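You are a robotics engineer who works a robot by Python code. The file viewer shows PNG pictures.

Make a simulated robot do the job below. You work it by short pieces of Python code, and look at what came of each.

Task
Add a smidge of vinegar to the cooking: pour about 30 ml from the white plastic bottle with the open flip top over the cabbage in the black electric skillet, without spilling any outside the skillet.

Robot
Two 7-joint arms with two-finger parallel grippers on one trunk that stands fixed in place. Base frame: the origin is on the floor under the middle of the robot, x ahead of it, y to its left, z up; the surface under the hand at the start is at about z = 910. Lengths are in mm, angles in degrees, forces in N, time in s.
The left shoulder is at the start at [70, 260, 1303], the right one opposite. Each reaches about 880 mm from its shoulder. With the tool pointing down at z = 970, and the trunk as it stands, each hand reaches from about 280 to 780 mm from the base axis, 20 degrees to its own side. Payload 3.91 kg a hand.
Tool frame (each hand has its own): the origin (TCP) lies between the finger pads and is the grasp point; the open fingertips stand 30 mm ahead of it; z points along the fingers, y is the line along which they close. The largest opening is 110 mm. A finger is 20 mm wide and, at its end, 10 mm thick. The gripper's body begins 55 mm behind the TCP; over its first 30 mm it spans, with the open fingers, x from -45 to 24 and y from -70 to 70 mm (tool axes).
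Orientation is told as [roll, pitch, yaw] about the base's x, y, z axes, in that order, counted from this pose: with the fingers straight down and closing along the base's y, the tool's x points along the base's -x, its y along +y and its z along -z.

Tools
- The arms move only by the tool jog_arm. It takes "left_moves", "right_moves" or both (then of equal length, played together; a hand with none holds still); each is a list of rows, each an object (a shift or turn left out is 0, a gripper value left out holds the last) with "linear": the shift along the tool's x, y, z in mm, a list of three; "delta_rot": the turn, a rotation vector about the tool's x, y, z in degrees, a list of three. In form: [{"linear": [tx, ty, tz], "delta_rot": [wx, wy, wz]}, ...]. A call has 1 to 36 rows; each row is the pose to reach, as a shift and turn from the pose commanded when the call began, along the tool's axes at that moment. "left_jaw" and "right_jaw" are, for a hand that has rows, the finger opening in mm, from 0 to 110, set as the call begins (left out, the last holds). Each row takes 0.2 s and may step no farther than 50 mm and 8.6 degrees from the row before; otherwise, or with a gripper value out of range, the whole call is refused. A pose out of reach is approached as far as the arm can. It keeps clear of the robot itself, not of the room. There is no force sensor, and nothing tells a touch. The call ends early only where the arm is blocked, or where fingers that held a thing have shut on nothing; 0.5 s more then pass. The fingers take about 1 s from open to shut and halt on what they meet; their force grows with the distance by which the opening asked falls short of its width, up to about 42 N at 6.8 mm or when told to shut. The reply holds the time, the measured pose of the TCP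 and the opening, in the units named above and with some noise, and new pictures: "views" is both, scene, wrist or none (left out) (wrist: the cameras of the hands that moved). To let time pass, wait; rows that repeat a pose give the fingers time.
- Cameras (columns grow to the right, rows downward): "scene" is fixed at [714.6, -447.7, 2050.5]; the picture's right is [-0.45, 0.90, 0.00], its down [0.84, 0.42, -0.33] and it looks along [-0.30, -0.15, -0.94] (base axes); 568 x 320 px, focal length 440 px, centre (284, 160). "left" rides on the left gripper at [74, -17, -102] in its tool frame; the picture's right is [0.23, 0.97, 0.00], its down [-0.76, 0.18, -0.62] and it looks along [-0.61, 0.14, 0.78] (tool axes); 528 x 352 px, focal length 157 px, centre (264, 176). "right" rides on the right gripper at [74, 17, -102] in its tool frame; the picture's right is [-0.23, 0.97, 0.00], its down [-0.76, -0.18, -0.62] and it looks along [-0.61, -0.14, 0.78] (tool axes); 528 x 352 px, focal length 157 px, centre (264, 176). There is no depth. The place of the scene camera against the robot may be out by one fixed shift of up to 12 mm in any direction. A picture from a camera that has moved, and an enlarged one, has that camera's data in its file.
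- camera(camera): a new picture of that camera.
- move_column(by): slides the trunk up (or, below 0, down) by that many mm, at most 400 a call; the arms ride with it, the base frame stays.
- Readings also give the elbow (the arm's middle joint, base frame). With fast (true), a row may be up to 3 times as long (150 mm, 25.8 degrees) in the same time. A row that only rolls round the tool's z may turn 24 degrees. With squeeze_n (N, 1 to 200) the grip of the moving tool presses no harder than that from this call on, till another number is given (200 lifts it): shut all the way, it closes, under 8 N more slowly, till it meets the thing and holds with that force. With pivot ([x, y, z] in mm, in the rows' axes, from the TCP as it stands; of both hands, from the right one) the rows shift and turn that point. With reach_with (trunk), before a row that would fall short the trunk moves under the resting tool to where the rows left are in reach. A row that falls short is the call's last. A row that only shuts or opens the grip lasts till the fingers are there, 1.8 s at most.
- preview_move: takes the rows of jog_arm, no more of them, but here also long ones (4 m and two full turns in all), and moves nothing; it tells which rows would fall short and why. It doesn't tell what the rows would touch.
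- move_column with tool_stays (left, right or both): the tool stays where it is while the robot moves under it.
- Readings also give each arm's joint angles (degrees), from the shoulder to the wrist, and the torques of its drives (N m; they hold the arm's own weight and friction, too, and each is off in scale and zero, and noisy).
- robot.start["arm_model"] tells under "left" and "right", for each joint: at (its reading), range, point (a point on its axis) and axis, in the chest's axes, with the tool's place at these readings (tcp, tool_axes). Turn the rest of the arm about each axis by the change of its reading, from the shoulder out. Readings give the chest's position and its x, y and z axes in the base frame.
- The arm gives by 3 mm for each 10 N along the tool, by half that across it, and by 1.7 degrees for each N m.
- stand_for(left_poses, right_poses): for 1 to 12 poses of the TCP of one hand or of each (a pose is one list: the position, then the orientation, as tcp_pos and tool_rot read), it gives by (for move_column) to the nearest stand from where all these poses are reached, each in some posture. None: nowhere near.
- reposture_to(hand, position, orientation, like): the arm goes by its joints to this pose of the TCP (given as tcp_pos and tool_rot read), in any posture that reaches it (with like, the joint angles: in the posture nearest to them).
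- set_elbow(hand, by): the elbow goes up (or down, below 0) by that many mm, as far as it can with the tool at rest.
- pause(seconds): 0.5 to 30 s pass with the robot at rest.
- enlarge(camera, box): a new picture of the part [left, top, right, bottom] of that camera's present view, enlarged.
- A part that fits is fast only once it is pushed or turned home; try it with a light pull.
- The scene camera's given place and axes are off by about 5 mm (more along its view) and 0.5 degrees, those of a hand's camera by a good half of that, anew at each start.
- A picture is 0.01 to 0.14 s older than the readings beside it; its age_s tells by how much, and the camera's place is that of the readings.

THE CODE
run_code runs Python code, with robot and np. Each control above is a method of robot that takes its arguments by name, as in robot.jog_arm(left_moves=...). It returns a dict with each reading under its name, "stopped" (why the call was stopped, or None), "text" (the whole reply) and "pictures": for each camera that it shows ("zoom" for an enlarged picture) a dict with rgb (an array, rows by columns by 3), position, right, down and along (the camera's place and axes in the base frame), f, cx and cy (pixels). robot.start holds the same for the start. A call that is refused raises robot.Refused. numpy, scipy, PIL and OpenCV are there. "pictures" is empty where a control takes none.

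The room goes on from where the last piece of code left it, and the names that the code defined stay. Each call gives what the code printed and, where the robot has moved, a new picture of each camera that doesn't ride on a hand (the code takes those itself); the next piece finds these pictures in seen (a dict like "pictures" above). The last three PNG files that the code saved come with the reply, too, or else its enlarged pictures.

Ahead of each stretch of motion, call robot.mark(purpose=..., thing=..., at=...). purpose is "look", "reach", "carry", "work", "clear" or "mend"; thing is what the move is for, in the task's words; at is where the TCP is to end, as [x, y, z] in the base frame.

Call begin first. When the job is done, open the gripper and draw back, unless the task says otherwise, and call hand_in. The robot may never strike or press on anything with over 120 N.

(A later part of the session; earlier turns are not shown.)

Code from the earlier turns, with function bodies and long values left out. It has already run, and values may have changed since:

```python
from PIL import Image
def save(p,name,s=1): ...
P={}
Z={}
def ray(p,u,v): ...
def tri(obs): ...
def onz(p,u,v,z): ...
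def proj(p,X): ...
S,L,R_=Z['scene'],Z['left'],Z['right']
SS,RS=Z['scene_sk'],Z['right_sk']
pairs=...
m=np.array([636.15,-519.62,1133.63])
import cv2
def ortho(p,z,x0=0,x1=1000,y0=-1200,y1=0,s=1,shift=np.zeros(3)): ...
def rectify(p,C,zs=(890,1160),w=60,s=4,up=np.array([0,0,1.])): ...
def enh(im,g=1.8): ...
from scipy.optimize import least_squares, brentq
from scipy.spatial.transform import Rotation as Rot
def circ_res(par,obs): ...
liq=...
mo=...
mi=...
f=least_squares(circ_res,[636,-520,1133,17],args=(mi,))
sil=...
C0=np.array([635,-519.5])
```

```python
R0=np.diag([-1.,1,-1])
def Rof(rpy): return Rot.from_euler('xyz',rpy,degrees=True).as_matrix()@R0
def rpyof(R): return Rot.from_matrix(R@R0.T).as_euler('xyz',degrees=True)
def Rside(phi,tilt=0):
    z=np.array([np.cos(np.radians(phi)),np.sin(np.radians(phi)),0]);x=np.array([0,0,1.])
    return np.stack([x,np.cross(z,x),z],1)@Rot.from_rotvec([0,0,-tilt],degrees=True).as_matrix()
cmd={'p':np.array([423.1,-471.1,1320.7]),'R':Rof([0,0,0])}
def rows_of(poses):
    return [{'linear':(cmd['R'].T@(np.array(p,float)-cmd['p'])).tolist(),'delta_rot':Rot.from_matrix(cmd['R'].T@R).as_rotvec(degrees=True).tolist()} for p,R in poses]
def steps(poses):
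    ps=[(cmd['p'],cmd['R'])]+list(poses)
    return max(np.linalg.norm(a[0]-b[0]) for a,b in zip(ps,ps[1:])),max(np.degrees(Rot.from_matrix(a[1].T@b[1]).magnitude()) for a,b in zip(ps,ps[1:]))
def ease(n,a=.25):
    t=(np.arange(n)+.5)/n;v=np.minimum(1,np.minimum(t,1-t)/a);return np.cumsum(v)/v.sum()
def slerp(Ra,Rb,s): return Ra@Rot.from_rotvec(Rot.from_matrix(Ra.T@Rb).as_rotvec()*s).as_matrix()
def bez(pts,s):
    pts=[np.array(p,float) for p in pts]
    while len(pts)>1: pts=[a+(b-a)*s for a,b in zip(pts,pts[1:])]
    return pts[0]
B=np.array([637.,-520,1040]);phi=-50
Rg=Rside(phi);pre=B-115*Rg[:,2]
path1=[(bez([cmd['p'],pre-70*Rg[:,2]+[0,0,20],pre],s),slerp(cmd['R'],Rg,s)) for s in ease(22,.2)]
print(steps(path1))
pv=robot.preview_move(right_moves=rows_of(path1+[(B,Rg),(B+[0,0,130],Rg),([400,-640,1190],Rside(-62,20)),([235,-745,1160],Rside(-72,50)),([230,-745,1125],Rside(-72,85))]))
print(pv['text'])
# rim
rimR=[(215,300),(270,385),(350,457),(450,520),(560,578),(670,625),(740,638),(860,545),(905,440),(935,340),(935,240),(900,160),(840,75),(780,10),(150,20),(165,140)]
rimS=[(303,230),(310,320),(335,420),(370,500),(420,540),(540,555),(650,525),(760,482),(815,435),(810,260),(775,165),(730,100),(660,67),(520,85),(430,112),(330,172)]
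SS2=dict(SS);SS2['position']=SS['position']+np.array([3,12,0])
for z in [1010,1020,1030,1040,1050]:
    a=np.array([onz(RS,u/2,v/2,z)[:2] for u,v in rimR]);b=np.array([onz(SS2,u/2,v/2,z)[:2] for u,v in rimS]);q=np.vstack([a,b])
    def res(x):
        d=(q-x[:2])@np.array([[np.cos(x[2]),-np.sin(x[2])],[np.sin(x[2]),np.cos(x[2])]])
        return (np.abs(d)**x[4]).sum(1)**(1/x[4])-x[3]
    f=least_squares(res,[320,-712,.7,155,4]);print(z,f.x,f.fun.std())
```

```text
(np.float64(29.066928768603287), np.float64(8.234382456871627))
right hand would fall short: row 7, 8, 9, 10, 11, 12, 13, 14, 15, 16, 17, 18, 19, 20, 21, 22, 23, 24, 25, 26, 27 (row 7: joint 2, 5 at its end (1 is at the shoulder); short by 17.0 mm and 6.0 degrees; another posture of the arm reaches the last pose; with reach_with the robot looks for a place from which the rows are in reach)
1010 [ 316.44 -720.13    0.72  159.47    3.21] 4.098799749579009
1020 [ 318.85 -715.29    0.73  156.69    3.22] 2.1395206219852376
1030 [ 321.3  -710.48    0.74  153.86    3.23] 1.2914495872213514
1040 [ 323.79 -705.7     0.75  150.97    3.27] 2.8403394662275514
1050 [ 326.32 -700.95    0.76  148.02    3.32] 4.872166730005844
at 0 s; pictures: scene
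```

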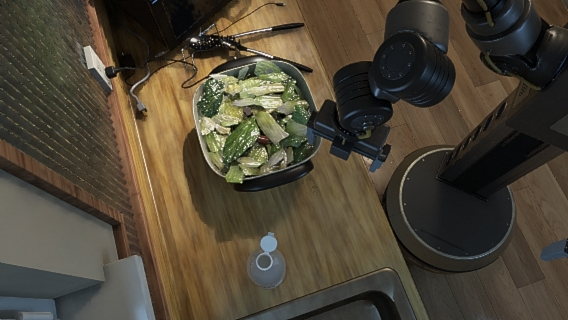

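```python
AM=robot.start['arm_model']['right']
q0=np.array(AM['at']);rng=np.array(AM['range']);PT=np.array(AM['point']);AX=np.array(AM['axis']);AX/=np.linalg.norm(AX,axis=1)[:,None]
TA=np.array(AM['tool_axes']).T
def rod(a,t):
    K=np.array([[0,-a[2],a[1]],[a[2],0,-a[0]],[-a[1],a[0],0]]);return np.eye(3)+np.sin(t)*K+(1-np.cos(t))*K@K
def fk(q,ch=1302.9):
    R=np.eye(3);t=np.array([1.4,-1,ch]);pts=[]
    for i in range(7):
        pts.append(R@PT[i]+t)
        Ri=rod(AX[i],np.radians(q[i]-q0[i]));t=t+R@(PT[i]-Ri@PT[i]);R=R@Ri
    return R@np.array(AM['tcp'])+t,R@TA,np.array(pts)
def ik(p,R,qi,ch=1302.9,w=0.003):
    def res(q):
        a,b,_=fk(q,ch);return np.r_[a-p,3*Rot.from_matrix(b@R.T).as_rotvec(degrees=True),w*(q-qi)]
    f=least_squares(res,np.clip(qi,rng[:,0]+1.1,rng[:,1]-1.1),bounds=(rng[:,0]+1,rng[:,1]-1),max_nfev=40)
    return f.x,np.linalg.norm(f.fun[:6])
rs=np.random.RandomState(0)
for nm,(p,R) in {'pre':(pre,Rg),'pour':(np.array([230,-745,1125]),Rside(-72,82))}.items():
    sol=[]
    for i in range(60):
        q,e=ik(p,R,rs.uniform(rng[:,0],rng[:,1]))
        if e<1: sol.append(q)
    sol.sort(key=lambda q:(np.sign(q[5]),q[2]))
    print(nm)
    for q in sol: print(q.round(0),fk(q)[2][3].round(0),np.minimum(q-rng[:,0],rng[:,1]-q).min().round(0))
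```

```text
pre
[ 16.  13. -26. 103.  80. -23. 162.] [ 202. -332.  953.] 4.0
[ 14.   8. -20. 104.  74. -20. 160.] [ 193. -306.  946.] 10.0
[ 14.   7. -18. 104.  72. -19. 160.] [ 190. -298.  944.] 12.0
[ 13.   4. -13. 105.  67. -17. 158.] [ 186. -278.  941.] 14.0
[ 13.   2. -11. 105.  65. -17. 158.] [ 184. -270.  941.] 14.0
[ 13.   2. -11. 105.  65. -17. 158.] [ 184. -269.  940.] 14.0
[ 12. -13.   9. 107.  43. -11. 150.] [ 181. -181.  948.] 10.0
[ 13. -17.  14. 108.  37.  -9. 148.] [ 185. -157.  956.] 6.0
[ 14. -18.  16. 108.  36.  -9. 148.] [ 186. -151.  958.] 5.0
[ 15. -21.  20. 108.  31.  -8. 146.] [ 190. -133.  966.] 2.0
[ 15. -21.  20. 108.  31.  -8. 146.] [ 190. -133.  966.] 2.0
[ 15. -22.  21. 108.  30.  -8. 146.] [ 191. -130.  968.] 1.0
pour
[  91.  108. -117.  126.  -79. -105.  -72.] [ -21. -629. 1287.] 5.0
[  83.  107. -112.  126.  -75. -105.  -72.] [ -15. -631. 1301.] 9.0
[  83.  107. -112.  126.  -75. -105.  -72.] [ -14. -631. 1302.] 9.0
[  80.  107. -110.  126.  -73. -105.  -72.] [ -12. -631. 1308.] 10.0
[  51.  106.  -92.  127.  -59. -104.  -74.] [  15. -634. 1348.] 11.0
[  26.  107.  -76.  127.  -47. -103.  -76.] [  43. -632. 1378.] 12.0
[  12.  108.  -68.  127.  -39. -103.  -77.] [  64. -629. 1395.] 12.0
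[  10.  109.  -67.  127.  -38. -103.  -77.] [  67. -629. 1397.] 12.0
[   7.  109.  -65.  127.  -36. -103.  -77.] [  73. -628. 1401.] 12.0
[  -4.  111.  -60.  127.  -28. -103.  -78.] [  95. -623. 1414.] 12.0
[ -10.  113.  -58.  127.  -23. -103.  -79.] [ 109. -620. 1420.] 12.0
[ -60.  132.  -54.  127.   36. -103.  -88.] [ 283. -559. 1404.] 6.0
[ -37.  122.  -52.  127.    5. -103.  -83.] [ 194. -595. 1434.] 12.0
[ -43.  124.  -52.  127.   12. -103.  -84.] [ 217. -588. 1431.] 12.0
[-39.  38.  30. 127.  68. -47. 107.] [ -87. -507. 1062.] 16.0
[-38.  37.  31. 127.  66. -47. 107.] [ -87. -502. 1056.] 17.0
[-37.  37.  31. 127.  65. -47. 107.] [ -86. -499. 1053.] 17.0
[-32.  30.  37. 127.  55. -46. 105.] [ -76. -467. 1020.] 17.0
[-27.  25.  42. 127.  46. -46. 104.] [ -60. -440.  995.] 17.0
[-15.  15.  54. 127.  25. -45. 101.] [  -3. -383.  951.] 17.0
[-14.  14.  56. 127.  23. -45. 101.] [   4. -378.  948.] 17.0
[-10.  12.  59. 127.  18. -44. 100.] [  25. -365.  941.] 17.0
[ -8.  11.  61. 127.  15. -44. 100.] [  34. -360.  938.] 17.0
[ -8.  11.  61. 127.  15. -44. 100.] [  34. -360.  938.] 17.0
[  3.   6.  72. 127.  -1. -44.  97.] [ 100. -332.  931.] 17.0
[  6.   5.  76. 127.  -5. -44.  97.] [ 120. -326.  932.] 17.0
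[  7.   5.  77. 127.  -7. -44.  97.] [ 127. -324.  933.] 17.0
[ 14.   4.  84. 127. -16. -44.  95.] [ 168. -317.  940.] 17.0
[ 33.   5. 103. 127. -41. -45.  92.] [ 269. -322.  985.] 17.0
[ 40.   6. 110. 127. -50. -46.  90.] [ 301. -332. 1009.] 17.0
[ 43.   8. 113. 127. -55. -46.  90.] [ 315. -340. 1023.] 17.0
[  88.   35.  115.  126.   83. -106.  -93.] [ 365. -500. 1278.] 1.0
[  95.   37.  118.  126.   73. -105.  -92.] [ 355. -513. 1312.] 10.0
[  98.   39.  119.  127.   68. -105.  -92.] [ 349. -518. 1326.] 10.0
[ 101.   40.  121.  127.   63. -104.  -91.] [ 342. -524. 1340.] 11.0
[ 104.   41.  122.  127.   58. -104.  -91.] [ 333. -531. 1354.] 11.0
[ 107.   42.  123.  127.   55. -104.  -90.] [ 327. -535. 1362.] 11.0
[ 169.   67.  123.  127.  -23. -103.  -79.] [ 111. -620. 1421.] 1.0
[ 116.   47.  125.  127.   41. -103.  -88.] [ 295. -553. 1394.] 12.0
[ 134.   55.  128.  127.   16. -103.  -85.] [ 228. -583. 1428.] 12.0
[ 61.  18. 132. 126. -83. -48.  87.] [ 368. -402. 1113.] 1.0
at 0 s; pictures: none, as the robot has not moved
```

```python
import time
def ikm(p,R,qi,ch):
    mid=rng.mean(1);half=(rng[:,1]-rng[:,0])/2
    def res(q):
        a,b,_=fk(q,ch);m=np.minimum(q-rng[:,0],rng[:,1]-q)
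        return np.r_[a-p,3*Rot.from_matrix(b@R.T).as_rotvec(degrees=True),.002*(q-qi),.02*np.maximum(0,25-m)]
    f=least_squares(res,np.clip(qi,rng[:,0]+1.1,rng[:,1]-1.1),bounds=(rng[:,0]+1,rng[:,1]-1),max_nfev=60)
    return f.x,np.linalg.norm(f.fun[:6])
t0=time.time()
for ch in [1303,1200,1100]:
  for ph in [-15,-30,-45,-60]:
    Rr=Rside(ph)
    o=[]
    for d in [100,0]:
        q,e=ikm(B-d*Rr[:,2],Rr,np.array([10,109,-50,100,-30,-90,0.]),ch);o.append((q.round(0),round(e,1),fk(q,ch)[2][3].round(0)))
    print(ch,ph,*o[0],'|',*o[1])
print(time.time()-t0)
```

```text
1303 -15 [   1.   58.  -36.  113.   49.  -29. -141.] 0.0 [ 100. -572. 1087.] | [  15.   51.  -32.   95.   31.  -25. -133.] 0.0 [ 161. -544. 1066.]
1303 -30 [  84.   51. -127.  113.  -62. -109.   10.] 0.0 [ 326. -538. 1258.] | [  25.   48.  -49.   92.   56.  -40. -143.] 0.0 [ 207. -525. 1066.]
1303 -45 [  79.   49. -119.  109.  -24. -112.  -30.] 0.0 [ 332. -529. 1235.] | [  33.   38.  -56.   84.   78.  -47. -160.] 0.0 [ 257. -476. 1051.]
1303 -60 [  75.   44. -114.  101.    0. -114.  -54.] 17.8 [ 350. -504. 1216.] | [  71.   46. -101.   85.  -28. -103.  -35.] 0.0 [ 340. -511. 1206.]
1200 -15 [ -65.  118.    1.  124.   83.  -50. -116.] 17.4 [ 247. -594. 1248.] | [-65. 139.  -9. 103.  67. -62. -74.] 4.9 [ 340. -513. 1292.]
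1200 -30 [  93.   61. -116.  126.  -61. -102.   -9.] 0.0 [ 278. -579. 1199.] | [-61. 143.   2. 107.  15. -82. -34.] 0.0 [ 353. -486. 1319.]
1200 -45 [  71.   58.  -87.  120.  -36. -113.  -45.] 0.0 [ 288. -564. 1126.] | [  43.   45.  -59.   96.   83.  -58. -171.] 6.6 [ 277. -509. 1000.]
1200 -60 [  84.   51. -109.  112.    0. -114.  -66.] 26.7 [ 329. -537. 1163.] | [  74.   52.  -88.   96.  -31. -106.  -49.] 0.0 [ 319. -540. 1131.]
1100 -15 [ -47.  107.    9.  131.   61.  -56. -118.] 0.0 [ 174. -622. 1155.] | [  29.   64.  -22.  112.    4.  -48. -117.] 0.0 [ 180. -596.  960.]
1100 -30 [ 61.  68. -52. 132. -60. -91. -44.] 0.0 [ 223. -603. 1037.] | [  45.   61.  -50.  111.   42.  -65. -142.] 0.0 [ 230. -580.  969.]
1100 -45 [  57.   56.  -50.  126.  -39. -111.  -69.] 0.0 [ 274. -563.  993.] | [ 81.  59. -77. 106. -59. -93. -38.] 0.0 [ 291. -569. 1074.]
1100 -60 [  89.   55.  -98.  118.    0. -114.  -81.] 29.7 [ 311. -555. 1090.] | [  76.   55.  -74.  101.  -29. -107.  -66.] 0.0 [ 310. -552. 1050.]
1.4063270092010498
at 0 s; pictures: none, as the robot has not moved
```

```python
def fam(p,R,ch,n=50):
    sol=[]
    for i in range(n):
        q,e=ik(p,R,rs.uniform(rng[:,0],rng[:,1]),ch)
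        if e<1 and all(np.abs(q-s).max()>14 for s in sol): sol.append(q)
    sol.sort(key=lambda q:q[1])
    for q in sol: print('  ',q.round(0),fk(q,ch)[2][3].round(0),np.minimum(q-rng[:,0],rng[:,1]-q).min().round(0))
for ch in [1303,1150]:
  for ph in [-30,-45,-60]:
    print(ch,ph);Rr=Rside(ph);fam(B,Rr,ch,70)
```

```text
1303 -30
   [ 82.  -8. 146.  90. -68. -51. 104.] [ 441. -225. 1223.] 1.0
   [ 23.  -7.  40.  96.  -6. -22. 162.] [ 240. -232.  964.] 10.0
   [  13.   25.   -6.   95.   32.  -27. -166.] [ 177. -417.  974.] 6.0
   [  23.   46.  -44.   93.   54.  -38. -146.] [ 201. -517. 1055.] 26.0
   [  74.   51. -135.   88.   77.  -66. -111.] [ 311. -540. 1212.] 7.0
   [  44.   54.  -84.   91.   67.  -50. -131.] [ 246. -550. 1130.] 17.0
   [  59.   55. -108.   89.   72.  -57. -122.] [ 275. -552. 1169.] 12.0
1303 -45
   [ 33. -18.  48.  93.   5. -11. 144.] [ 286. -165. 1005.] 5.0
   [ 81. -15. 141.  88. -57. -28.  98.] [ 433. -180. 1223.] 6.0
   [ 25.  -9.  29.  93.  21. -13. 155.] [ 253. -219.  972.] 14.0
   [ 20.   4.   8.  91.  38. -18. 168.] [ 230. -295.  960.] 4.0
   [  27.   33.  -41.   86.   71.  -40. -166.] [ 241. -450. 1022.] 6.0
   [  81.   42. -117.   85.  -73.  -94.   16.] [ 366. -492. 1244.] 11.0
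   [  40.   42.  -71.   83.   83.  -54. -154.] [ 273. -491. 1079.] 1.0
   [  90.   44. -146.   93.   18.  -93.  -52.] [ 355. -512. 1280.] 1.0
   [  85.   44. -124.   90.  -50.  -93.   -3.] [ 357. -507. 1260.] 22.0
   [  90.   45. -139.   93.   -5.  -93.  -36.] [ 352. -515. 1279.] 8.0
   [  88.   45. -133.   92.  -23.  -93.  -23.] [ 352. -515. 1274.] 14.0
1303 -60
   [ 76. -22. 127.  83. -43.  -2.  98.] [ 417. -142. 1201.] 1.0
   [ 36. -18.  41.  85.  25.   4. 143.] [ 305. -163. 1020.] 5.0
   [ 83. -15. 146.  80. -57. -10.  88.] [ 436. -180. 1236.] 1.0
   [ 31. -10.  25.  83.  40.  -0. 152.] [ 289. -206.  997.] 13.0
   [ 28.   4.  -0.  79.  60. -12. 166.] [ 277. -284.  985.] 6.0
   [  61.   39.  -74.   73.  -83. -110.    2.] [ 350. -475. 1160.] 1.0
   [  64.   41.  -81.   77.  -69. -107.   -8.] [ 346. -488. 1174.] 8.0
   [  68.   45.  -93.   82.  -45. -104.  -24.] [ 341. -505. 1193.] 11.0
   [  78.   45. -120.   86.   10. -103.  -61.] [ 348. -510. 1226.] 12.0
   [  71.   46. -101.   85.  -29. -103.  -35.] [ 340. -511. 1206.] 12.0
   [  75.   46. -112.   86.   -6. -103.  -50.] [ 343. -513. 1219.] 12.0
1150 -30
   [ 89. -22. 118. 109. -40. -54. 107.] [ 432. -144. 1129.] 1.0
   [ 44. -16.  52. 110.  -8. -47. 144.] [ 342. -182.  896.] 7.0
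   [106. -11. 145. 108. -52. -60.  88.] [ 439. -209. 1228.] 2.0
   [ 35.  -7.  37. 110.   2. -46. 154.] [ 309. -236.  855.] 16.0
   [ 26.  10.  16. 110.  17. -47. 169.] [ 263. -337.  831.] 3.0
   [  24.   38.  -15.  109.   37.  -53. -167.] [ 223. -490.  888.] 5.0
   [  29.   49.  -30.  109.   44.  -56. -157.] [ 221. -535.  934.] 15.0
   [  41.   59.  -54.  108.   51.  -60. -145.] [ 228. -572.  999.] 27.0
   [ 100.   61. -138.  108.   58.  -71. -110.] [ 273. -582. 1164.] 9.0
   [  60.   64.  -82.  108.   56.  -64. -134.] [ 240. -588. 1058.] 28.0
   [  86.   64. -118.  108.   58.  -68. -120.] [ 259. -590. 1124.] 26.0
   [  72.   65.  -98.  108.   57.  -66. -128.] [ 248. -591. 1087.] 27.0
   [-63. 128.  17. 109.  48. -76. -84.] [ 296. -556. 1232.] 3.0
   [-57. 132.   9. 109.  35. -77. -66.] [ 306. -537. 1264.] 9.0
   [-53. 143.   7. 110. -13. -79. -15.] [ 332. -486. 1309.] 4.0
1150 -45
   [ 45. -20.  44. 107.  17. -30. 128.] [ 346. -153.  911.] 3.0
   [106. -16. 146. 105. -50. -38.  85.] [ 433. -176. 1227.] 1.0
   [ 35.  -4.  19. 106.  37. -34. 140.] [ 313. -243.  858.] 19.0
   [ 32.  14.  -4. 104.  57. -41. 153.] [ 292. -348.  854.] 19.0
   [ 40.  38. -41. 101.  83. -55. 169.] [ 292. -475.  927.] 1.0
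   [ 107.   52. -146.  105.   44.  -93.  -91.] [ 315. -548. 1198.] 1.0
   [ 82.  56. -85. 102. -70. -95. -19.] [ 308. -556. 1119.] 14.0
   [ 88.  58. -96. 105. -52. -94. -30.] [ 299. -564. 1139.] 21.0
   [  97.   59. -115.  107.  -21.  -92.  -50.] [ 291. -570. 1166.] 23.0
1150 -60
   [102. -22. 139.  98. -44. -13.  84.] [ 427. -138. 1202.] 1.0
   [ 47. -19.  36.  99.  35. -10. 125.] [ 354. -153.  921.] 4.0
   [ 41.  -7.  15.  97.  54. -17. 135.] [ 340. -224.  885.] 16.0
   [ 40.  11. -11.  93.  76. -29. 146.] [ 333. -325.  883.] 8.0
   [  61.   45.  -48.   94.  -73. -114.  -36.] [ 327. -514. 1029.] 1.0
   [  96.   51. -123.   99.   26. -107.  -87.] [ 329. -539. 1158.] 8.0
   [  69.   52.  -69.   98.  -45. -108.  -49.] [ 316. -540. 1070.] 7.0
   [  88.   54. -106.  100.    3. -106.  -74.] [ 317. -550. 1133.] 9.0
   [  79.   54.  -88.   99.  -21. -107.  -62.] [ 313. -550. 1103.] 8.0
at 0 s; pictures: none, as the robot has not moved
```

```python
def follow(poses,q,ch=1302.9):
    out=[]
    for p,R in poses:
        q,e=ik(np.array(p,float),R,q,ch,w=.02);out.append(np.r_[q,e])
    return np.array(out)
phi=-42;Rg=Rside(phi);pre=B-90*Rg[:,2]+[0,0,15]
qpre,e=ikm(pre,Rg,np.array([79,49,-119,109,-24,-112,-30.]),1303);print(qpre,e)
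jp=[q0+(qpre-q0)*s for s in np.linspace(0,1,25)[1:]]
pathJ=[fk(q)[:2] for q in jp]
for q,(p,R) in list(zip(jp,pathJ))[1::2]: print(p.round(0),R[:,2],R[:,0],fk(q)[2][3].round(0))
print(steps(pathJ))
rest=[(B,Rg),(B+[0,0,130],Rg),([400,-680,1190],Rside(-52,20)),([245,-760,1160],Rside(-60,50)),([240,-760,1125],Rside(-60,85))]
print(robot.preview_move(right_moves=rows_of(pathJ+rest))['text'])
print(follow(pathJ+rest,q0).round(0))
```

```text
[  83.59   50.56 -123.2   111.17  -27.59 -108.74  -26.15] 0.0028197635161479715
[ 414. -558. 1297.] [ 0.14 -0.08 -0.99] [-0.99 -0.1  -0.13] [ 128. -536. 1558.]
[ 398. -629. 1256.] [ 0.24 -0.16 -0.96] [-0.95 -0.22 -0.2 ] [  93. -572. 1520.]
[ 386. -678. 1202.] [ 0.31 -0.24 -0.92] [-0.91 -0.34 -0.22] [  70. -600. 1474.]
[ 383. -705. 1142.] [ 0.35 -0.31 -0.89] [-0.86 -0.48 -0.17] [  60. -621. 1423.]
[ 390. -710. 1081.] [ 0.38 -0.37 -0.85] [-0.78 -0.61 -0.09] [  63. -634. 1371.]
[ 409. -695. 1028.] [ 0.41 -0.43 -0.8 ] [-0.68 -0.73  0.04] [  81. -640. 1323.]
[ 436. -665.  988.] [ 0.45 -0.49 -0.75] [-0.54 -0.82  0.21] [ 110. -638. 1282.]
[ 469. -626.  966.] [ 0.5  -0.55 -0.67] [-0.38 -0.84  0.4 ] [ 148. -629. 1251.]
[ 501. -581.  962.] [ 0.57 -0.6  -0.56] [-0.22 -0.77  0.6 ] [ 193. -614. 1232.]
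[ 531. -537.  977.] [ 0.64 -0.65 -0.42] [-0.09 -0.6   0.8 ] [ 240. -593. 1227.]
[ 555. -496. 1009.] [ 0.7  -0.68 -0.23] [-0.01 -0.33  0.94] [ 286. -567. 1236.]
[ 570. -460. 1055.] [ 0.74 -0.67 -0.  ] [ 0. -0.  1.] [ 328. -537. 1257.]
(np.float64(46.23767632907917), np.float64(10.022012481333203))
right hand would fall short: row 24, 27, 28, 29 (row 24: the arm would meet the robot's body; short by 23.0 mm and 8.0 degrees; another posture of the arm reaches the last pose; with reach_with the robot looks for a place from which the rows are in reach)
[[ -10.  136.   15.  102.  -75.   40.  117.    0.]
 [  -6.  131.   10.  103.  -74.   33.  111.    0.]
 [  -2.  127.    4.  103.  -73.   26.  104.    0.]
 [   2.  123.   -1.  103.  -71.   19.   98.    0.]
 [   7.  119.   -8.  104.  -69.   13.   92.    0.]
 [  11.  116.  -15.  104.  -66.    7.   86.    0.]
 [  15.  114.  -22.  105.  -62.    1.   80.    0.]
 [  16.  112.  -28.  105.  -57.   -5.   75.    0.]
 [  16.  110.  -33.  106.  -52.  -10.   69.    0.]
 [  14.  107.  -35.  107.  -48.  -16.   64.    0.]
 [  12.  103.  -34.  107.  -46.  -23.   58.    0.]
 [  10.   98.  -33.  107.  -46.  -30.   51.    0.]
 [  11.   93.  -31.  107.  -48.  -37.   43.    0.]
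 [  12.   87.  -31.  107.  -49.  -45.   35.    0.]
 [  15.   81.  -32.  107.  -49.  -52.   26.    0.]
 [  17.   77.  -34.  108.  -47.  -59.   16.    0.]
 [  20.   73.  -38.  108.  -42.  -66.    5.    0.]
 [  26.   71.  -48.  109.  -31.  -73.   -9.    0.]
 [  42.   71.  -72.  110.  -16.  -78.  -22.    0.]
 [  66.   67. -102.  110.  -16.  -83.  -18.    0.]
 [  75.   62. -112.  111.  -22.  -89.  -15.    0.]
 [  78.   58. -115.  111.  -27.  -96.  -16.    0.]
 [  79.   54. -117.  111.  -30. -102.  -20.    0.]
 [  81.   51. -118.  111.  -33. -109.  -24.    0.]
 [  91.   44. -138.   93.  -30.  -91.  -13.    0.]
 [ 101.   56. -122.  105.  -37.  -90.  -29.    0.]
 [ -18.  110.  -14.  128.  -63.  -94.   -9.    0.]
 [ -21.  117.  -48.  125.  -64. -102.   -4.    0.]
 [ -21.  110.  -47.  122.  -67. -106.  -40.    0.]]
at 0 s; pictures: scene
```

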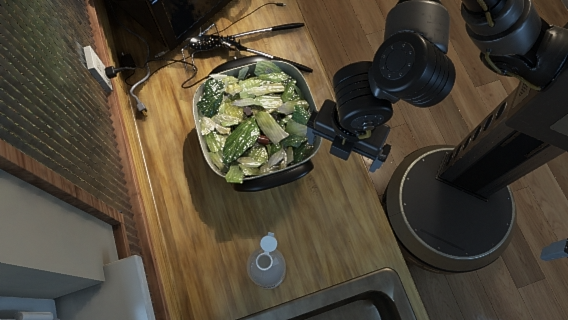

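```python
F180=Rot.from_rotvec([0,0,np.pi]).as_matrix()
for under in [0,1]:
  for ph in [-15,-30,-45]:
    Fm=F180 if under else np.eye(3)
    Rr=Rside(ph)@Fm;pr=B-110*Rr[:,2]+[0,0,10]
    pa=[(bez([cmd['p'],pr-50*Rr[:,2]+[0,0,20],pr],s),slerp(cmd['R'],Rr,s)) for s in np.linspace(0,1,21)[1:]]
    rest=[(B,Rr),(B+[0,0,130],Rr),([400,-680,1190],Rside(-52,30)@Fm),([245,-760,1160],Rside(-60,55)@Fm),([240,-760,1125],Rside(-60,85)@Fm)]
    print(under,ph,robot.preview_move(right_moves=rows_of(pa+rest))['text'])
    print(follow(pa+rest,q0).round(0)[3::4])
for ph,qi in [(-30,[23,46,-44,93,54,-38,34.]),(-45,[25,-9,29,93,21,-13,155.])]:
    Rr=Rside(ph)@(F180 if qi[6]<100 else np.eye(3));pr=B-110*Rr[:,2]+[0,0,10]
    qq,e=ikm(pr,Rr,np.array(qi),1303);print(qq,e)
    jp=[q0+(qq-q0)*s for s in np.linspace(0,1,25)[1:]]
    pa=[fk(q)[:2] for q in jp]
    for q,(p,R) in list(zip(jp,pa))[2::3]: print(p.round(0),R[:,2],R[:,0],fk(q)[2][3].round(0))
    print(steps(pa),robot.preview_move(right_moves=rows_of(pa))['text'])
```

```text
0 -15 right hand would fall short: row 8, 9, 10, 11, 12, 13, 14, 15, 16, 17, 18, 19, 20, 21, 22, 23, 24, 25 (row 8: joint 2, 5 at its end (1 is at the shoulder); short by 11.0 mm and 6.0 degrees; another posture of the arm reaches the last pose; with reach_with the robot looks for a place from which the rows are in reach)
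[[ -27.  146.   21.  117.  -70.   19.  120.    0.]
 [ -47.  146.   31.  126.  -83.  -12.  117.   10.]
 [ -58.  146.   25.  128.  -83.  -44.  102.   40.]
 [ -65.  140.    1.  127.   12.  -97.   -5.   16.]
 [ -65.  146.    3.  125.  -31.  -94.   12.   52.]
 [  58.  112. -124.  124.   83.  -51. -171.   12.]]
0 -30 right hand would fall short: row 7, 8, 9, 10, 11, 12, 13, 14, 15, 16, 17, 18, 19, 20, 21, 22, 23, 24, 25 (row 7: joint 2, 5 at its end (1 is at the shoulder); short by 18.0 mm and 8.0 degrees; another posture of the arm reaches the last pose; with reach_with the robot looks for a place from which the rows are in reach)
[[ -31.  146.   26.  113.  -75.   23.  120.    0.]
 [ -48.  146.   35.  121.  -83.   -4.  114.   23.]
 [ -58.  146.   33.  123.  -83.  -30.   97.   56.]
 [ -65.  146.   27.  124.  -83.  -58.   76.   70.]
 [ -65.  146.    2.  124.   -2.  -93.  -14.   41.]
 [ -52.  134.  -53.  126.  -18. -101.  -17.    0.]]
0 -45 right hand would fall short: row 5, 6, 7, 8, 9, 10, 11, 12, 13, 14, 15, 16, 17, 18, 19, 20, 21, 22, 23, 24, 25 (row 5: joint 2, 5 at its end (1 is at the shoulder); short by 4.0 mm and 2.0 degrees; another posture of the arm reaches the last pose; with reach_with the robot looks for a place from which the rows are in reach)
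[[ -35.  146.   31.  109.  -80.   26.  119.    0.]
 [ -49.  146.   39.  115.  -83.    3.  112.   36.]
 [ -60.  146.   39.  116.  -83.  -20.   94.   73.]
 [ -65.  146.   35.  119.  -83.  -44.   72.   91.]
 [ -65.  144.    3.  124.   17.  -94.  -33.   68.]
 [ -20.  117.  -49.  125.  -65. -103.   -8.    0.]]
1 -15 right hand would fall short: row 17, 18, 19, 20, 21, 22, 23 (row 17: joint 1 at its end (1 is at the shoulder); short by 11.0 mm and 6.0 degrees; another posture of the arm reaches the last pose; with reach_with the robot looks for a place from which the rows are in reach)
[[ -14.  124.   21.  121.  -64.   15.  142.    0.]
 [ -20.  113.   18.  131.  -55.  -17.  144.    0.]
 [ -34.   99.   18.  132.  -32.  -47.  124.    0.]
 [ -65.  117.   -2.  126.   65.  -53.   77.    7.]
 [ -65.  117.   -2.  120.   65.  -46.   82.   57.]
 [  90.  117. -140.  125.   78.  -49.   -7.    0.]]
1 -30 right hand would fall short: row 15, 18, 19, 20, 21, 22 (row 15: joint 2, 7 at its end (1 is at the shoulder); short by 7.0 mm and 4.0 degrees; another posture of the arm reaches the last pose; with reach_with the robot looks for a place from which the rows are in reach)
[[ -17.  128.   23.  122.  -64.   14.  148.    0.]
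 [ -29.  124.   22.  133.  -56.  -22.  161.    0.]
 [ -49.  127.   23.  135.  -49.  -58.  171.    0.]
 [ -65.  135.   16.  129.  -24.  -87.  167.    0.]
 [ -65.  146.    2.  124.   -2.  -93.  166.   41.]
 [ -52.  134.  -53.  126.  -18. -101.  163.    0.]]
1 -45 right hand would fall short: row 8, 9, 10, 11, 12, 13, 14, 15, 16, 17, 18, 19, 20, 21, 22, 23, 24 (row 8: joint 7 at its end (1 is at the shoulder); short by 9.0 mm and 3.0 degrees; another posture of the arm reaches the last pose; with reach_with the robot looks for a place from which the rows are in reach)
[[ -20.  132.   25.  122.  -63.   13.  153.    0.]
 [ -54.  121.   60.  130.  -83.  -21.  171.    7.]
 [ -65.  121.   51.  130.  -67.  -55.  171.   33.]
 [ -65.  142.    2.  129.   33.  -91.  126.   33.]
 [ -65.  144.    3.  124.   17.  -94.  147.   68.]
 [ -59.  138.  -56.  126.   -5. -100.  161.    0.]]
[  7.3   39.34 -34.55 115.64  68.03 -36.23   7.1 ] 0.02600917989281236
[ 464. -499. 1268.] [ 0.24  0.17 -0.95] [-0.91 -0.3  -0.29] [ 147. -557. 1528.]
[ 505. -504. 1225.] [ 0.5   0.33 -0.8 ] [-0.67 -0.44 -0.6 ] [ 126. -603. 1459.]
[ 540. -497. 1200.] [ 0.72  0.43 -0.54] [-0.36 -0.45 -0.82] [ 110. -631. 1380.]
[ 566. -491. 1190.] [ 0.88  0.41 -0.23] [-0.06 -0.39 -0.92] [ 102. -639. 1295.]
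[ 578. -492. 1181.] [0.97 0.25 0.05] [ 0.14 -0.34 -0.93] [ 100. -628. 1211.]
[ 575. -498. 1160.] [ 0.98 -0.02  0.21] [ 0.2  -0.29 -0.94] [ 106. -598. 1131.]
[ 562. -495. 1116.] [ 0.93 -0.3   0.2 ] [ 0.14 -0.19 -0.97] [ 118. -550. 1061.]
[ 542. -465. 1050.] [ 0.87 -0.5  -0.  ] [-0. -0. -1.] [ 135. -487. 1005.]
(np.float64(28.367772872700176), np.float64(8.63330503596448)) every row is in reach
[  9.61  -2.62   0.56 110.92  48.34 -19.36 155.81] 0.0016360394729372511
[ 463. -488. 1271.] [ 0.26  0.28 -0.92] [-0.96  0.04 -0.26] [ 140. -576. 1503.]
[ 504. -486. 1238.] [ 0.52  0.5  -0.69] [-0.85  0.23 -0.48] [ 115. -625. 1400.]
[ 541. -479. 1226.] [ 0.74  0.59 -0.32] [-0.66  0.53 -0.54] [ 100. -639. 1284.]
[ 566. -482. 1226.] [0.87 0.49 0.07] [-0.43  0.82 -0.38] [  97. -615. 1170.]
[ 577. -496. 1218.] [0.9  0.2  0.38] [-0.21  0.98 -0.02] [ 105. -557. 1068.]
[ 576. -509. 1186.] [ 0.86 -0.18  0.48] [-0.06  0.89  0.45] [ 123. -470.  990.]
[ 568. -498. 1125.] [ 0.78 -0.53  0.34] [0.   0.54 0.84] [ 144. -362.  944.]
[ 559. -442. 1050.] [ 0.71 -0.71 -0.  ] [0. 0. 1.] [ 165. -244.  935.]
(np.float64(35.515365167434865), np.float64(11.134483185404282)) right hand would fall short: row 21, 22, 23, 24 (row 21: joint 3, 5 at its end (1 is at the shoulder); short by 7.0 mm and 129.0 degrees; another posture of the arm reaches the last pose; with reach_with the robot looks for a place from which the rows are in reach)
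at 0 s; pictures: scene
```

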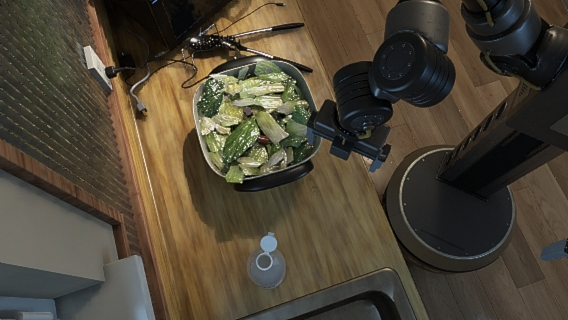

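```python
def rows_of(poses):
    out=[];prev=np.zeros(3)
    for p,R in poses:
        r=Rot.from_matrix(cmd['R'].T@R).as_rotvec(degrees=True);n=np.linalg.norm(r)
        if n>1e-6:
            r2=r/n*(n-360)
            if np.linalg.norm(r2-prev)<np.linalg.norm(r-prev): r=r2
        prev=r;out.append({'linear':(cmd['R'].T@(np.array(p,float)-cmd['p'])).tolist(),'delta_rot':r.tolist()})
    return out
HP=np.array([[x,y,z] for x in(-10,10) for y in(-66,-55,55,66) for z in(30,0,-30)]+[[x,y,-55] for x in(-45,24) for y in(-75,-35,0,35,75)]+[[95,17,-90]],float)
def clear_b(p,R):
    X=p+HP@R.T
    d1=np.hypot(np.maximum(0,np.hypot(X[:,0]-637,X[:,1]+520)-43),np.maximum(0,X[:,2]-1090))
    d2=np.linalg.norm(X-[608,-528,1135],axis=1)-45
    return min(d1.min(),d2.min())
phi=-50;Rg=Rside(phi);pre=B-115*Rg[:,2]
qq,e=ikm(pre,Rg,np.array([13,0,-8,105,60,-16,157.]),1303);print(qq,e)
N=12
def cost(x):
    Q=np.vstack([q0,x.reshape(N,7)]);F=[fk(q) for q in Q];r=[]
    for k in range(N):
        r+=[(Q[k+1]-Q[k])*1.0,(F[k+1][0]-F[k][0])*.35,Rot.from_matrix(F[k+1][1]@F[k][1].T).as_rotvec(degrees=True)*1.2]
        m=np.minimum(Q[k+1]-rng[:,0],rng[:,1]-Q[k+1]);r.append(np.maximum(0,16-m)*1.5)
        r.append([max(0,min(90,40+18*(N-1-k))-clear_b(*F[k+1][:2]))*.8])
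    r+=[(F[-1][0]-pre)*30,Rot.from_matrix(F[-1][1]@Rg.T).as_rotvec(degrees=True)*60]
    return np.concatenate(r)
f=least_squares(cost,np.array([q0+(qq-q0)*s for s in np.linspace(0,1,N+1)[1:]]).ravel(),max_nfev=25)
Q=np.vstack([q0,f.x.reshape(N,7)])
for q in Q:
    p,R,pts=fk(q);print(q.round(0),p.round(0),R[:,2],pts[3].round(0),round(clear_b(p,R)))
from scipy.interpolate import CubicSpline
cs=CubicSpline(np.linspace(0,1,N+1),Q)
path1=[fk(cs(s))[:2] for s in ease(33,.12)];path1[-1]=(pre,Rg)
print(steps(path1),robot.preview_move(right_moves=rows_of(path1))['text'])
rest=[(B-55*Rg[:,2],Rg),(B,Rg),(B+[0,0,60],Rg),([560,-560,1170],Rside(-53,15)),([470,-620,1190],Rside(-57,30)),([380,-680,1180],Rside(-61,45)),([300,-725,1160],Rside(-65,58)),([240,-750,1140],Rside(-68,70)),([235,-750,1125],Rside(-68,85))]
print(robot.preview_move(right_moves=rows_of(path1[::2]+rest))['text'])
for q in follow(path1[::2]+rest,q0): print(q.round(0),fk(q[:7])[2][3].round(0))
```

```text
[ 12.11  -1.96  -5.57 105.88  58.86 -14.8  155.79] 0.001623163553996936
[-14. 140.  19. 102. -75.  46. 124.] [ 424. -471. 1322.] [ 0. -0. -1.] [ 171. -496. 1584.] 189
[-13. 126.  22. 104. -68.  44. 132.] [ 439. -465. 1289.] [ 0.13  0.25 -0.96] [ 151. -558. 1525.] 148
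[-12. 112.  24. 106. -61.  40. 140.] [ 453. -456. 1257.] [ 0.26  0.47 -0.85] [ 132. -606. 1449.] 115
[-13.  98.  26. 108. -54.  36. 146.] [ 466. -446. 1227.] [ 0.39  0.64 -0.67] [ 113. -634. 1361.] 96
[-14.  84.  27. 111. -45.  31. 150.] [ 476. -434. 1199.] [ 0.52  0.73 -0.44] [  91. -638. 1268.] 88
[-16.  69.  26. 114. -35.  25. 153.] [ 483. -425. 1174.] [ 0.66  0.73 -0.18] [  65. -620. 1179.] 87
[-16.  56.  22. 115. -24.  20. 153.] [ 490. -420. 1151.] [0.77 0.63 0.07] [  42. -580. 1099.] 93
[-16.  42.  18. 117. -13.  15. 153.] [ 492. -416. 1131.] [0.86 0.44 0.27] [  24. -522. 1031.] 101
[-15.  29.  13. 118.  -2.  11. 152.] [ 493. -411. 1112.] [0.9  0.18 0.4 ] [  16. -449.  978.] 89
[-13.  16.   8. 119.  10.   7. 151.] [ 494. -408. 1093.] [ 0.89 -0.11  0.44] [  22. -368.  942.] 84
[ -7.   5.   5. 116.  21.   1. 151.] [ 513. -415. 1073.] [ 0.84 -0.4   0.37] [  59. -295.  925.] 73
[  2.  -4.   5. 112.  33.  -5. 151.] [ 539. -425. 1056.] [ 0.75 -0.62  0.22] [ 117. -235.  927.] 63
[ 12. -11.   7. 107.  45. -11. 151.] [ 563. -432. 1040.] [ 0.64 -0.77  0.  ] [ 180. -189.  946.] 58
(np.float64(15.003665745494079), np.float64(8.290199597268947)) right hand would fall short: row 30 (row 30: the arm would meet the robot's body; short by 9.0 mm and 6.0 degrees; another posture of the arm reaches the last pose; with reach_with the robot looks for a place from which the rows are in reach)
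right hand would fall short: row 16 (row 16: the arm would meet the robot's body; short by 18.0 mm and 13.0 degrees; another posture of the arm reaches the last pose; with reach_with the robot looks for a place from which the rows are in reach)
[-14. 139.  20. 102. -75.  46. 124.   0.] [ 170. -499. 1582.]
[-13. 134.  21. 103. -72.  45. 128.   0.] [ 162. -527. 1559.]
[-13. 123.  23. 105. -66.  43. 134.   0.] [ 147. -572. 1507.]
[-12. 111.  25. 106. -60.  40. 140.   0.] [ 131. -609. 1443.]
[-12.  99.  25. 108. -54.  36. 145.   0.] [ 115. -632. 1371.]
[-12.  87.  25. 110. -48.  32. 149.   0.] [  98. -639. 1293.]
[-13.  75.  26. 112. -42.  28. 151.   0.] [  79. -629. 1211.]
[-14.  62.  25. 114. -36.  23. 152.   0.] [  59. -600. 1133.]
[-14.  49.  24. 116. -29.  19. 152.   0.] [  43. -555. 1064.]
[-13.  36.  23. 117. -22.  15. 151.   0.] [  30. -494. 1006.]
[-13.  24.  21. 118. -15.  11. 150.   0.] [  25. -422.  962.]
[-11.  11.  20. 119.  -8.   8. 148.   0.] [  28. -343.  935.]
[ -8.  -0.  19. 118.  -1.   4. 147.   0.] [  50. -268.  924.]
[ -1. -10.  19. 115.   7.   0. 147.   0.] [  92. -205.  928.]
[  7. -18.  21. 112.  16.  -4. 145.   0.] [ 143. -155.  945.]
[ 13. -22.  23. 109.  25.  -7. 145.   0.] [ 181. -130.  964.]
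[ 15. -22.  21. 108.  30.  -8. 146.   0.] [ 191. -130.  968.]
[ 21. -16.  25.  99.  29.  -9. 149.   0.] [ 231. -172.  970.]
[ 27. -10.  28.  90.  27.  -9. 153.   0.] [ 265. -211.  980.]
[ 30. -10.  26.  97.  30. -17. 146.   0.] [ 285. -207.  994.]
[ 30.  -7.  27. 115.  36. -32. 121.   0.] [ 286. -228.  991.]
[ 26.   0.  33. 125.  37. -45. 107.   0.] [ 262. -280.  975.]
[ 13.  11.  42. 129.  30. -52. 110.   0.] [ 176. -352.  949.]
[ -5.  17.  51. 129.  21. -51. 120.   0.] [  63. -395.  948.]
[-17.  18.  57. 127.  16. -47. 122.   0.] [ -13. -401.  960.]
[-19.  17.  56. 126.  17. -44. 108.   0.] [ -26. -394.  961.]
at 0 s; pictures: scene
```

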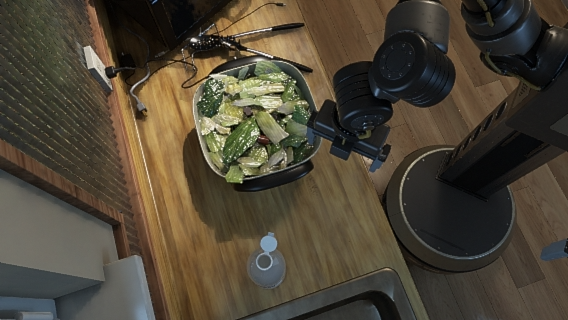

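```python
def jac(q,ch=1302.9):
    p,R,_=fk(q,ch);J=[]
    for i in range(7):
        d=np.zeros(7);d[i]=.01;a,b,_=fk(q+d,ch);J.append(np.r_[a-p,3*Rot.from_matrix(b@R.T).as_rotvec(degrees=True)]/.01)
    return np.array(J).T
base=[fk(cs(s))[:2] for s in np.linspace(0,1,61)]
rv=np.array([r['delta_rot'] for r in rows_of(base)]);print(rv[::10])
def mk(k,n=30):
    u=np.linspace(0,1,61)
    r=k*rv+(1-k)*u[:,None]*rv[-1]
    Rs=[cmd['R']@Rot.from_rotvec(x,degrees=True).as_matrix() for x in r]
    L=np.r_[0,np.cumsum([Rot.from_matrix(a.T@b).magnitude() for a,b in zip(Rs,Rs[1:])])];L/=L[-1]
    out=[]
    for s in ease(n,.12):
        t=np.interp(s,L,u)
        out.append((bez([cmd['p'],[470,-440,1180],pre-95*Rg[:,2]+[0,0,35],pre],s),cmd['R']@Rot.from_rotvec([np.interp(t,u,r[:,i]) for i in range(3)],degrees=True).as_matrix()))
    out[-1]=(pre,Rg);return out
for k in [1,.85,.7,.55,.4,.2,0]:
    pa=mk(k);Fq=follow(pa+rest,q0)
    print(k,np.round(steps(pa),1),min(clear_b(*x) for x in pa).round(0),robot.preview_move(right_moves=rows_of(pa+rest[1:3]))['text'][:150],'|',robot.preview_move(right_moves=rows_of(pa[1::2]+rest))['text'][:150])
    for i in [29,31,33,34,35,38]: print('    ',Fq[i].round(0),fk(Fq[i][:7])[2][3].round(0))
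```

```text
[[   0.02   -0.02   -0.01]
 [ -29.46  -13.24    8.81]
 [ -59.23  -25.49   21.8 ]
 [ -87.95  -39.97   40.2 ]
 [-113.39  -54.29   65.54]
 [-133.26  -65.04  100.48]
 [-144.23  -67.25  144.21]]
1 [16.5  8.4] 58.0 every row is in reach | right hand would fall short: row 13 (row 13: the arm would meet the robot's body; short by 16.0 mm and 15.0 degrees; another posture of the arm reache
     [ 15. -22.  21. 108.  30.  -8. 146.   0.] [ 191. -130.  968.]
     [ 27. -10.  28.  90.  27.  -9. 153.   0.] [ 265. -211.  980.]
     [ 30.  -7.  27. 115.  36. -32. 121.   0.] [ 286. -228.  991.]
     [ 26.   0.  33. 125.  37. -45. 107.   0.] [ 262. -280.  975.]
     [ 13.  11.  42. 129.  30. -52. 110.   0.] [ 176. -352.  949.]
     [-19.  17.  56. 126.  17. -44. 108.   0.] [ -26. -394.  961.]
0.85 [16.5  8.3] 58.0 every row is in reach | right hand would fall short: row 13 (row 13: the arm would meet the robot's body; short by 7.0 mm and 6.0 degrees; another posture of the arm reaches 
     [ 15. -22.  21. 108.  30.  -8. 146.   0.] [ 191. -130.  968.]
     [ 27. -10.  28.  90.  27.  -9. 153.   0.] [ 265. -211.  980.]
     [ 30.  -7.  27. 115.  36. -32. 121.   0.] [ 286. -228.  991.]
     [ 26.   0.  33. 125.  37. -45. 107.   0.] [ 262. -280.  975.]
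     [ 13.  11.  42. 129.  30. -52. 110.   0.] [ 176. -352.  949.]
     [-19.  17.  56. 126.  17. -44. 108.   0.] [ -26. -394.  961.]
0.7 [16.5  8.3] 58.0 right hand would fall short: row 27 (row 27: the arm would meet the robot's body; short by 8.0 mm and 7.0 degrees; another posture of the arm reaches  | every row is in reach
     [ 15. -22.  21. 108.  30.  -8. 146.   0.] [ 191. -130.  968.]
     [ 27. -10.  28.  90.  27.  -9. 153.   0.] [ 265. -211.  980.]
     [ 30.  -7.  27. 115.  36. -32. 121.   0.] [ 286. -228.  991.]
     [ 26.   0.  33. 125.  37. -45. 107.   0.] [ 262. -280.  975.]
     [ 13.  11.  42. 129.  30. -52. 110.   0.] [ 176. -352.  949.]
     [-19.  17.  56. 126.  17. -44. 108.   0.] [ -26. -394.  961.]
0.55 [16.5  8.2] 57.0 right hand would fall short: row 26 (row 26: the arm would meet the robot's body; short by 6.0 mm and 5.0 degrees; another posture of the arm reaches  | right hand would fall short: row 13 (row 13: the arm would meet the robot's body; short by 6.0 mm and 5.0 degrees; another posture of the arm reaches 
     [ 15. -22.  21. 108.  30.  -8. 146.   0.] [ 191. -130.  968.]
     [ 27. -10.  28.  90.  27.  -9. 153.   0.] [ 265. -211.  980.]
     [ 30.  -7.  27. 115.  36. -32. 121.   0.] [ 286. -228.  991.]
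     [ 26.   0.  33. 125.  37. -45. 107.   0.] [ 262. -280.  975.]
     [ 13.  11.  42. 129.  30. -52. 110.   0.] [ 176. -352.  949.]
     [-19.  17.  56. 126.  17. -44. 108.   0.] [ -26. -394.  961.]
0.4 [16.5  8.2] 56.0 right hand would fall short: row 25 (row 25: the arm would meet the robot's body; short by 6.0 mm and 5.0 degrees; another posture of the arm reaches  | right hand would fall short: row 13 (row 13: the arm would meet the robot's body; short by 16.0 mm and 13.0 degrees; another posture of the arm reache
     [ 15. -22.  21. 108.  30.  -8. 146.   0.] [ 191. -130.  968.]
     [ 27. -10.  28.  90.  27.  -9. 153.   0.] [ 265. -211.  980.]
     [ 30.  -7.  27. 115.  36. -32. 121.   0.] [ 286. -228.  991.]
     [ 26.   0.  33. 125.  37. -45. 107.   0.] [ 262. -280.  975.]
     [ 13.  11.  42. 129.  30. -52. 110.   0.] [ 176. -352.  949.]
     [-19.  17.  56. 126.  17. -44. 108.   0.] [ -26. -394.  961.]
0.2 [16.5  8.1] 53.0 right hand would fall short: row 12, 13, 14, 15, 16, 17, 18 (row 12: joint 5, 7 at its end (1 is at the shoulder); short by 4.0 mm and 3.0 degrees; an | right hand would fall short: row 6, 7, 8, 9 (row 6: joint 5, 7 at its end (1 is at the shoulder); short by 4.0 mm and 3.0 degrees; another posture of 
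     [ 15. -22.  21. 108.  30.  -8. 146.   0.] [ 191. -130.  968.]
     [ 27. -10.  28.  90.  27.  -9. 153.   0.] [ 265. -211.  980.]
     [ 30.  -7.  27. 115.  36. -32. 121.   0.] [ 286. -228.  991.]
     [ 26.   0.  33. 125.  37. -45. 107.   0.] [ 262. -280.  975.]
     [ 13.  11.  42. 129.  30. -52. 110.   0.] [ 176. -352.  949.]
     [-19.  17.  56. 126.  17. -44. 108.   0.] [ -26. -394.  961.]
0 [16.5  8.1] 52.0 right hand would fall short: row 10, 11, 12, 13, 14, 15, 16, 17, 18, 19, 20, 21, 22, 23, 24, 25, 26, 27, 28, 29, 30, 31, 32 (row 10: joint 7 at its en | right hand would fall short: row 5, 6, 7, 8, 9, 10, 11, 12, 13, 14, 15, 16, 17, 18, 19, 20, 21, 22, 23, 24 (row 5: joint 7 at its end (1 is at the sho
     [ 15. -22.  21. 108.  30.  -8. 146.   0.] [ 191. -130.  968.]
     [ 27. -10.  28.  90.  27.  -9. 153.   0.] [ 265. -211.  980.]
     [ 30.  -7.  27. 115.  36. -32. 121.   0.] [ 286. -228.  991.]
     [ 26.   0.  33. 125.  37. -45. 107.   0.] [ 262. -280.  975.]
     [ 13.  11.  42. 129.  30. -52. 110.   0.] [ 176. -352.  949.]
     [-19.  17.  56. 126.  17. -44. 108.   0.] [ -26. -394.  961.]
at 0 s; pictures: scene
```

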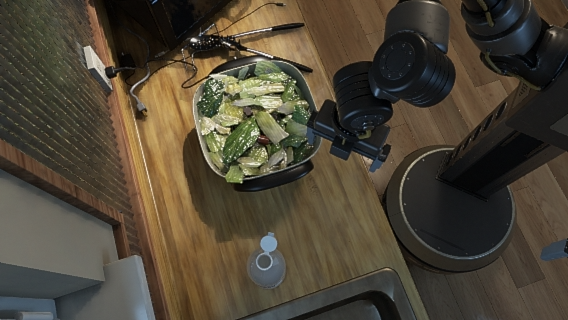

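```python
def mk2(ph,k,c1,c2,n=30,d=110,dz=0):
    Rr=Rside(ph);pr=B-d*Rr[:,2]+[0,0,dz]
    u=np.linspace(0,1,61)
    e=np.array(rows_of(base[::10]+[(pr,Rr)])[-1]['delta_rot'])
    r=np.array(k)*(rv-u[:,None]*rv[-1])+u[:,None]*e
    Rs=[cmd['R']@Rot.from_rotvec(x,degrees=True).as_matrix() for x in r]
    L=np.r_[0,np.cumsum([Rot.from_matrix(a.T@b).magnitude() for a,b in zip(Rs,Rs[1:])])];L/=L[-1]
    out=[]
    for s in ease(n,.12):
        t=np.interp(s,L,u)
        out.append((bez([cmd['p'],c1,pr-c2[0]*Rr[:,2]+[0,0,c2[1]],pr],s),cmd['R']@Rot.from_rotvec([np.interp(t,u,r[:,i]) for i in range(3)],degrees=True).as_matrix()))
    out[-1]=(pr,Rr);return out
for ph in [-36,-42]:
  Rr=Rside(ph)
  rest=[(B-55*Rr[:,2],Rr),(B,Rr),(B+[0,0,60],Rr),([560,-560,1170],Rside(-47,15)),([470,-620,1190],Rside(-53,30)),([380,-680,1180],Rside(-59,45)),([300,-725,1160],Rside(-65,58)),([240,-750,1140],Rside(-68,70)),([235,-750,1125],Rside(-68,85))]
  for k in [.9,.55]:
    for c1,c2 in [([470,-440,1180],(80,35)),([520,-420,1220],(20,70)),([520,-360,1200],(30,60))]:
        pa=mk2(ph,k,c1,c2);Fq=follow(pa+rest,q0)
        print(ph,k,c1,c2,np.round(steps(pa),1),min(clear_b(*x) for x in pa).round(0),robot.preview_move(right_moves=rows_of(pa+rest[1:7]))['text'][:100],'|',robot.preview_move(right_moves=rows_of(pa[1::2]+rest))['text'][:100],Fq[:,6].max().round(0))
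        for i in [29,31]: print('    ',Fq[i].round(0),fk(Fq[i][:7])[2][3].round(0))
```

```text
-36 0.9 [470, -440, 1180] (80, 35) [16.2  8. ] 47.0 every row is in reach | every row is in reach 162.0
     [  9. -17.  29. 115.   8. -23. 158.   0.] [ 157. -167.  945.]
     [ 22.  -6.  32.  96.   8. -19. 161.   0.] [ 237. -236.  962.]
-36 0.9 [520, -420, 1220] (20, 70) [15.4  8. ] 16.0 every row is in reach | every row is in reach 171.0
     [  3.   1.   7. 115.  32. -24. 166.   0.] [ 124. -270.  927.]
     [ 17.   4.  17.  95.  20. -21. 171.   0.] [ 211. -295.  952.]
-36 0.9 [520, -360, 1200] (30, 60) [18.7  8. ] 23.0 every row is in reach | every row is in reach 171.0
     [  3.   5.   2. 114.  37. -25. 167.   0.] [ 122. -293.  928.]
     [ 17.   4.  17.  95.  20. -21. 171.   0.] [ 211. -295.  952.]
-36 0.55 [470, -440, 1180] (80, 35) [16.2  7.9] 42.0 every row is in reach | every row is in reach 169.0
     [  9. -17.  30. 115.   8. -22. 158.   0.] [ 158. -165.  946.]
     [ 22.  -7.  33.  96.   7. -19. 161.   0.] [ 238. -234.  963.]
-36 0.55 [520, -420, 1220] (20, 70) [15.4  7.9] 11.0 right hand would fall short: row 29 (row 29: the arm would meet the robot's body; short by 3.0 mm an | every row is in reach 171.0
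     [ 10. -18.  31. 115.   7. -22. 157.   0.] [ 160. -161.  948.]
     [ 23.  -7.  34.  96.   6. -19. 160.   0.] [ 240. -231.  964.]
-36 0.55 [520, -360, 1200] (30, 60) [18.7  7.9] 19.0 every row is in reach | every row is in reach 171.0
     [  8. -15.  27. 115.  11. -23. 159.   0.] [ 152. -176.  942.]
     [ 21.  -5.  30.  96.   9. -19. 162.   0.] [ 233. -243.  960.]
-42 0.9 [470, -440, 1180] (80, 35) [16.3  8.2] 49.0 right hand would fall short: row 27 (row 27: the arm would meet the robot's body; short by 8.0 mm an | right hand would fall short: row 14 (row 14: the arm would meet the robot's body; short by 4.0 mm an 156.0
     [ 13. -22.  30. 113.  14. -17. 150.   0.] [ 179. -133.  962.]
     [ 25. -10.  34.  94.  13. -15. 154.   0.] [ 254. -210.  974.]
-42 0.9 [520, -420, 1220] (20, 70) [15.5  8.2] 19.0 every row is in reach | every row is in reach 168.0
     [  7.  -5.   7. 112.  38. -19. 158.   0.] [ 150. -229.  933.]
     [ 19.   3.  12.  93.  31. -19. 168.   0.] [ 224. -288.  956.]
-42 0.9 [520, -360, 1200] (30, 60) [18.9  8.2] 27.0 every row is in reach | every row is in reach 171.0
     [  7.   1.  -0. 111.  46. -21. 161.   0.] [ 147. -266.  931.]
     [ 19.   7.   7.  92.  35. -20. 171.   0.] [ 220. -309.  957.]
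-42 0.55 [470, -440, 1180] (80, 35) [16.3  8. ] 44.0 right hand would fall short: row 27 (row 27: the arm would meet the robot's body; short by 4.0 mm an | right hand would fall short: row 14 (row 14: the arm would meet the robot's body; short by 8.0 mm an 166.0
     [ 13. -22.  30. 113.  14. -17. 150.   0.] [ 179. -133.  962.]
     [ 25. -10.  34.  94.  13. -15. 154.   0.] [ 254. -210.  974.]
-42 0.55 [520, -420, 1220] (20, 70) [15.5  8. ] 13.0 every row is in reach | every row is in reach 171.0
     [ 10. -16.  21. 112.  23. -18. 153.   0.] [ 164. -168.  947.]
     [ 22.  -5.  25.  94.  20. -16. 160.   0.] [ 240. -239.  964.]
-42 0.55 [520, -360, 1200] (30, 60) [18.9  8. ] 22.0 every row is in reach | every row is in reach 171.0
     [ 10. -14.  19. 112.  25. -18. 154.   0.] [ 162. -176.  944.]
     [ 22.  -4.  24.  93.  22. -16. 161.   0.] [ 238. -245.  962.]
at 0 s; pictures: scene
```

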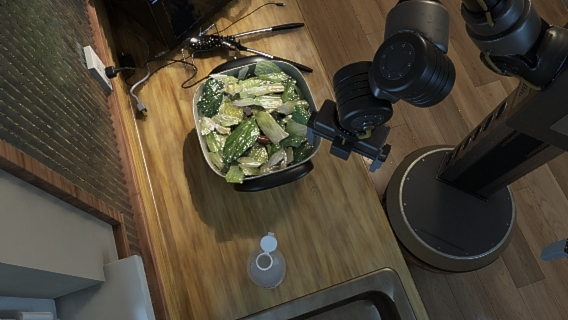

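```python
def edge_d(X):
    a=(680-(X[0]-X[1]))/2**.5;b=X[2]-921
    return np.hypot(max(a,0),max(b,0))
def arm_d(q,ch=1302.9):
    pts=fk(q,ch)[2];return min(edge_d(pts[3]+(pts[4]-pts[3])*s) for s in np.linspace(0,1,12))
phi=-42;Rg=Rside(phi)
for c1,c2 in [([510,-350,1200],(55,35)),([510,-330,1200],(55,30)),([520,-340,1190],(60,25))]:
    pa=mk2(phi,.9,c1,c2,d=120);Fq=follow(pa+rest,q0)
    print(c1,c2,np.round(steps(pa),1),min(clear_b(*x) for x in pa).round(0),robot.preview_move(right_moves=rows_of(pa+rest[1:7]))['text'][:100],'|',robot.preview_move(right_moves=rows_of(pa[1::2]+rest))['text'][:100],Fq[:,6].max().round(0))
    for i in [29,31]: print('    ',Fq[i].round(0),fk(Fq[i][:7])[2][3].round(0))
    print([int(arm_d(q[:7])) for q in Fq[15:]])
```

```text
[510, -350, 1200] (55, 35) [19.2  8.2] 49.0 every row is in reach | every row is in reach 168.0
     [  6.  -6.   7. 113.  38. -19. 157.   0.] [ 143. -224.  932.]
     [ 19.   3.  12.  93.  31. -19. 168.   0.] [ 224. -289.  956.]
[184, 151, 123, 100, 82, 70, 63, 63, 67, 74, 82, 91, 99, 104, 105, 79, 68, 89, 95, 89, 103, 133, 153, 147]
[510, -330, 1200] (55, 30) [20.2  8.2] 50.0 every row is in reach | every row is in reach 170.0
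     [  6.  -4.   3. 113.  42. -20. 158.   0.] [ 142. -239.  930.]
     [ 19.   5.   9.  93.  34. -20. 170.   0.] [ 221. -301.  956.]
[184, 153, 126, 101, 82, 69, 62, 62, 66, 73, 81, 90, 98, 103, 104, 77, 67, 86, 91, 86, 104, 136, 155, 149]
[520, -340, 1190] (60, 25) [20.7  8.2] 51.0 every row is in reach | every row is in reach 171.0
     [  6.  -2.   2. 113.  44. -20. 159.   0.] [ 141. -248.  930.]
     [ 19.   7.   8.  92.  35. -20. 171.   0.] [ 220. -308.  957.]
[179, 149, 122, 98, 79, 66, 59, 60, 65, 72, 80, 89, 97, 102, 104, 76, 66, 85, 89, 85, 105, 137, 156, 150]
at 0 s; pictures: scene
```

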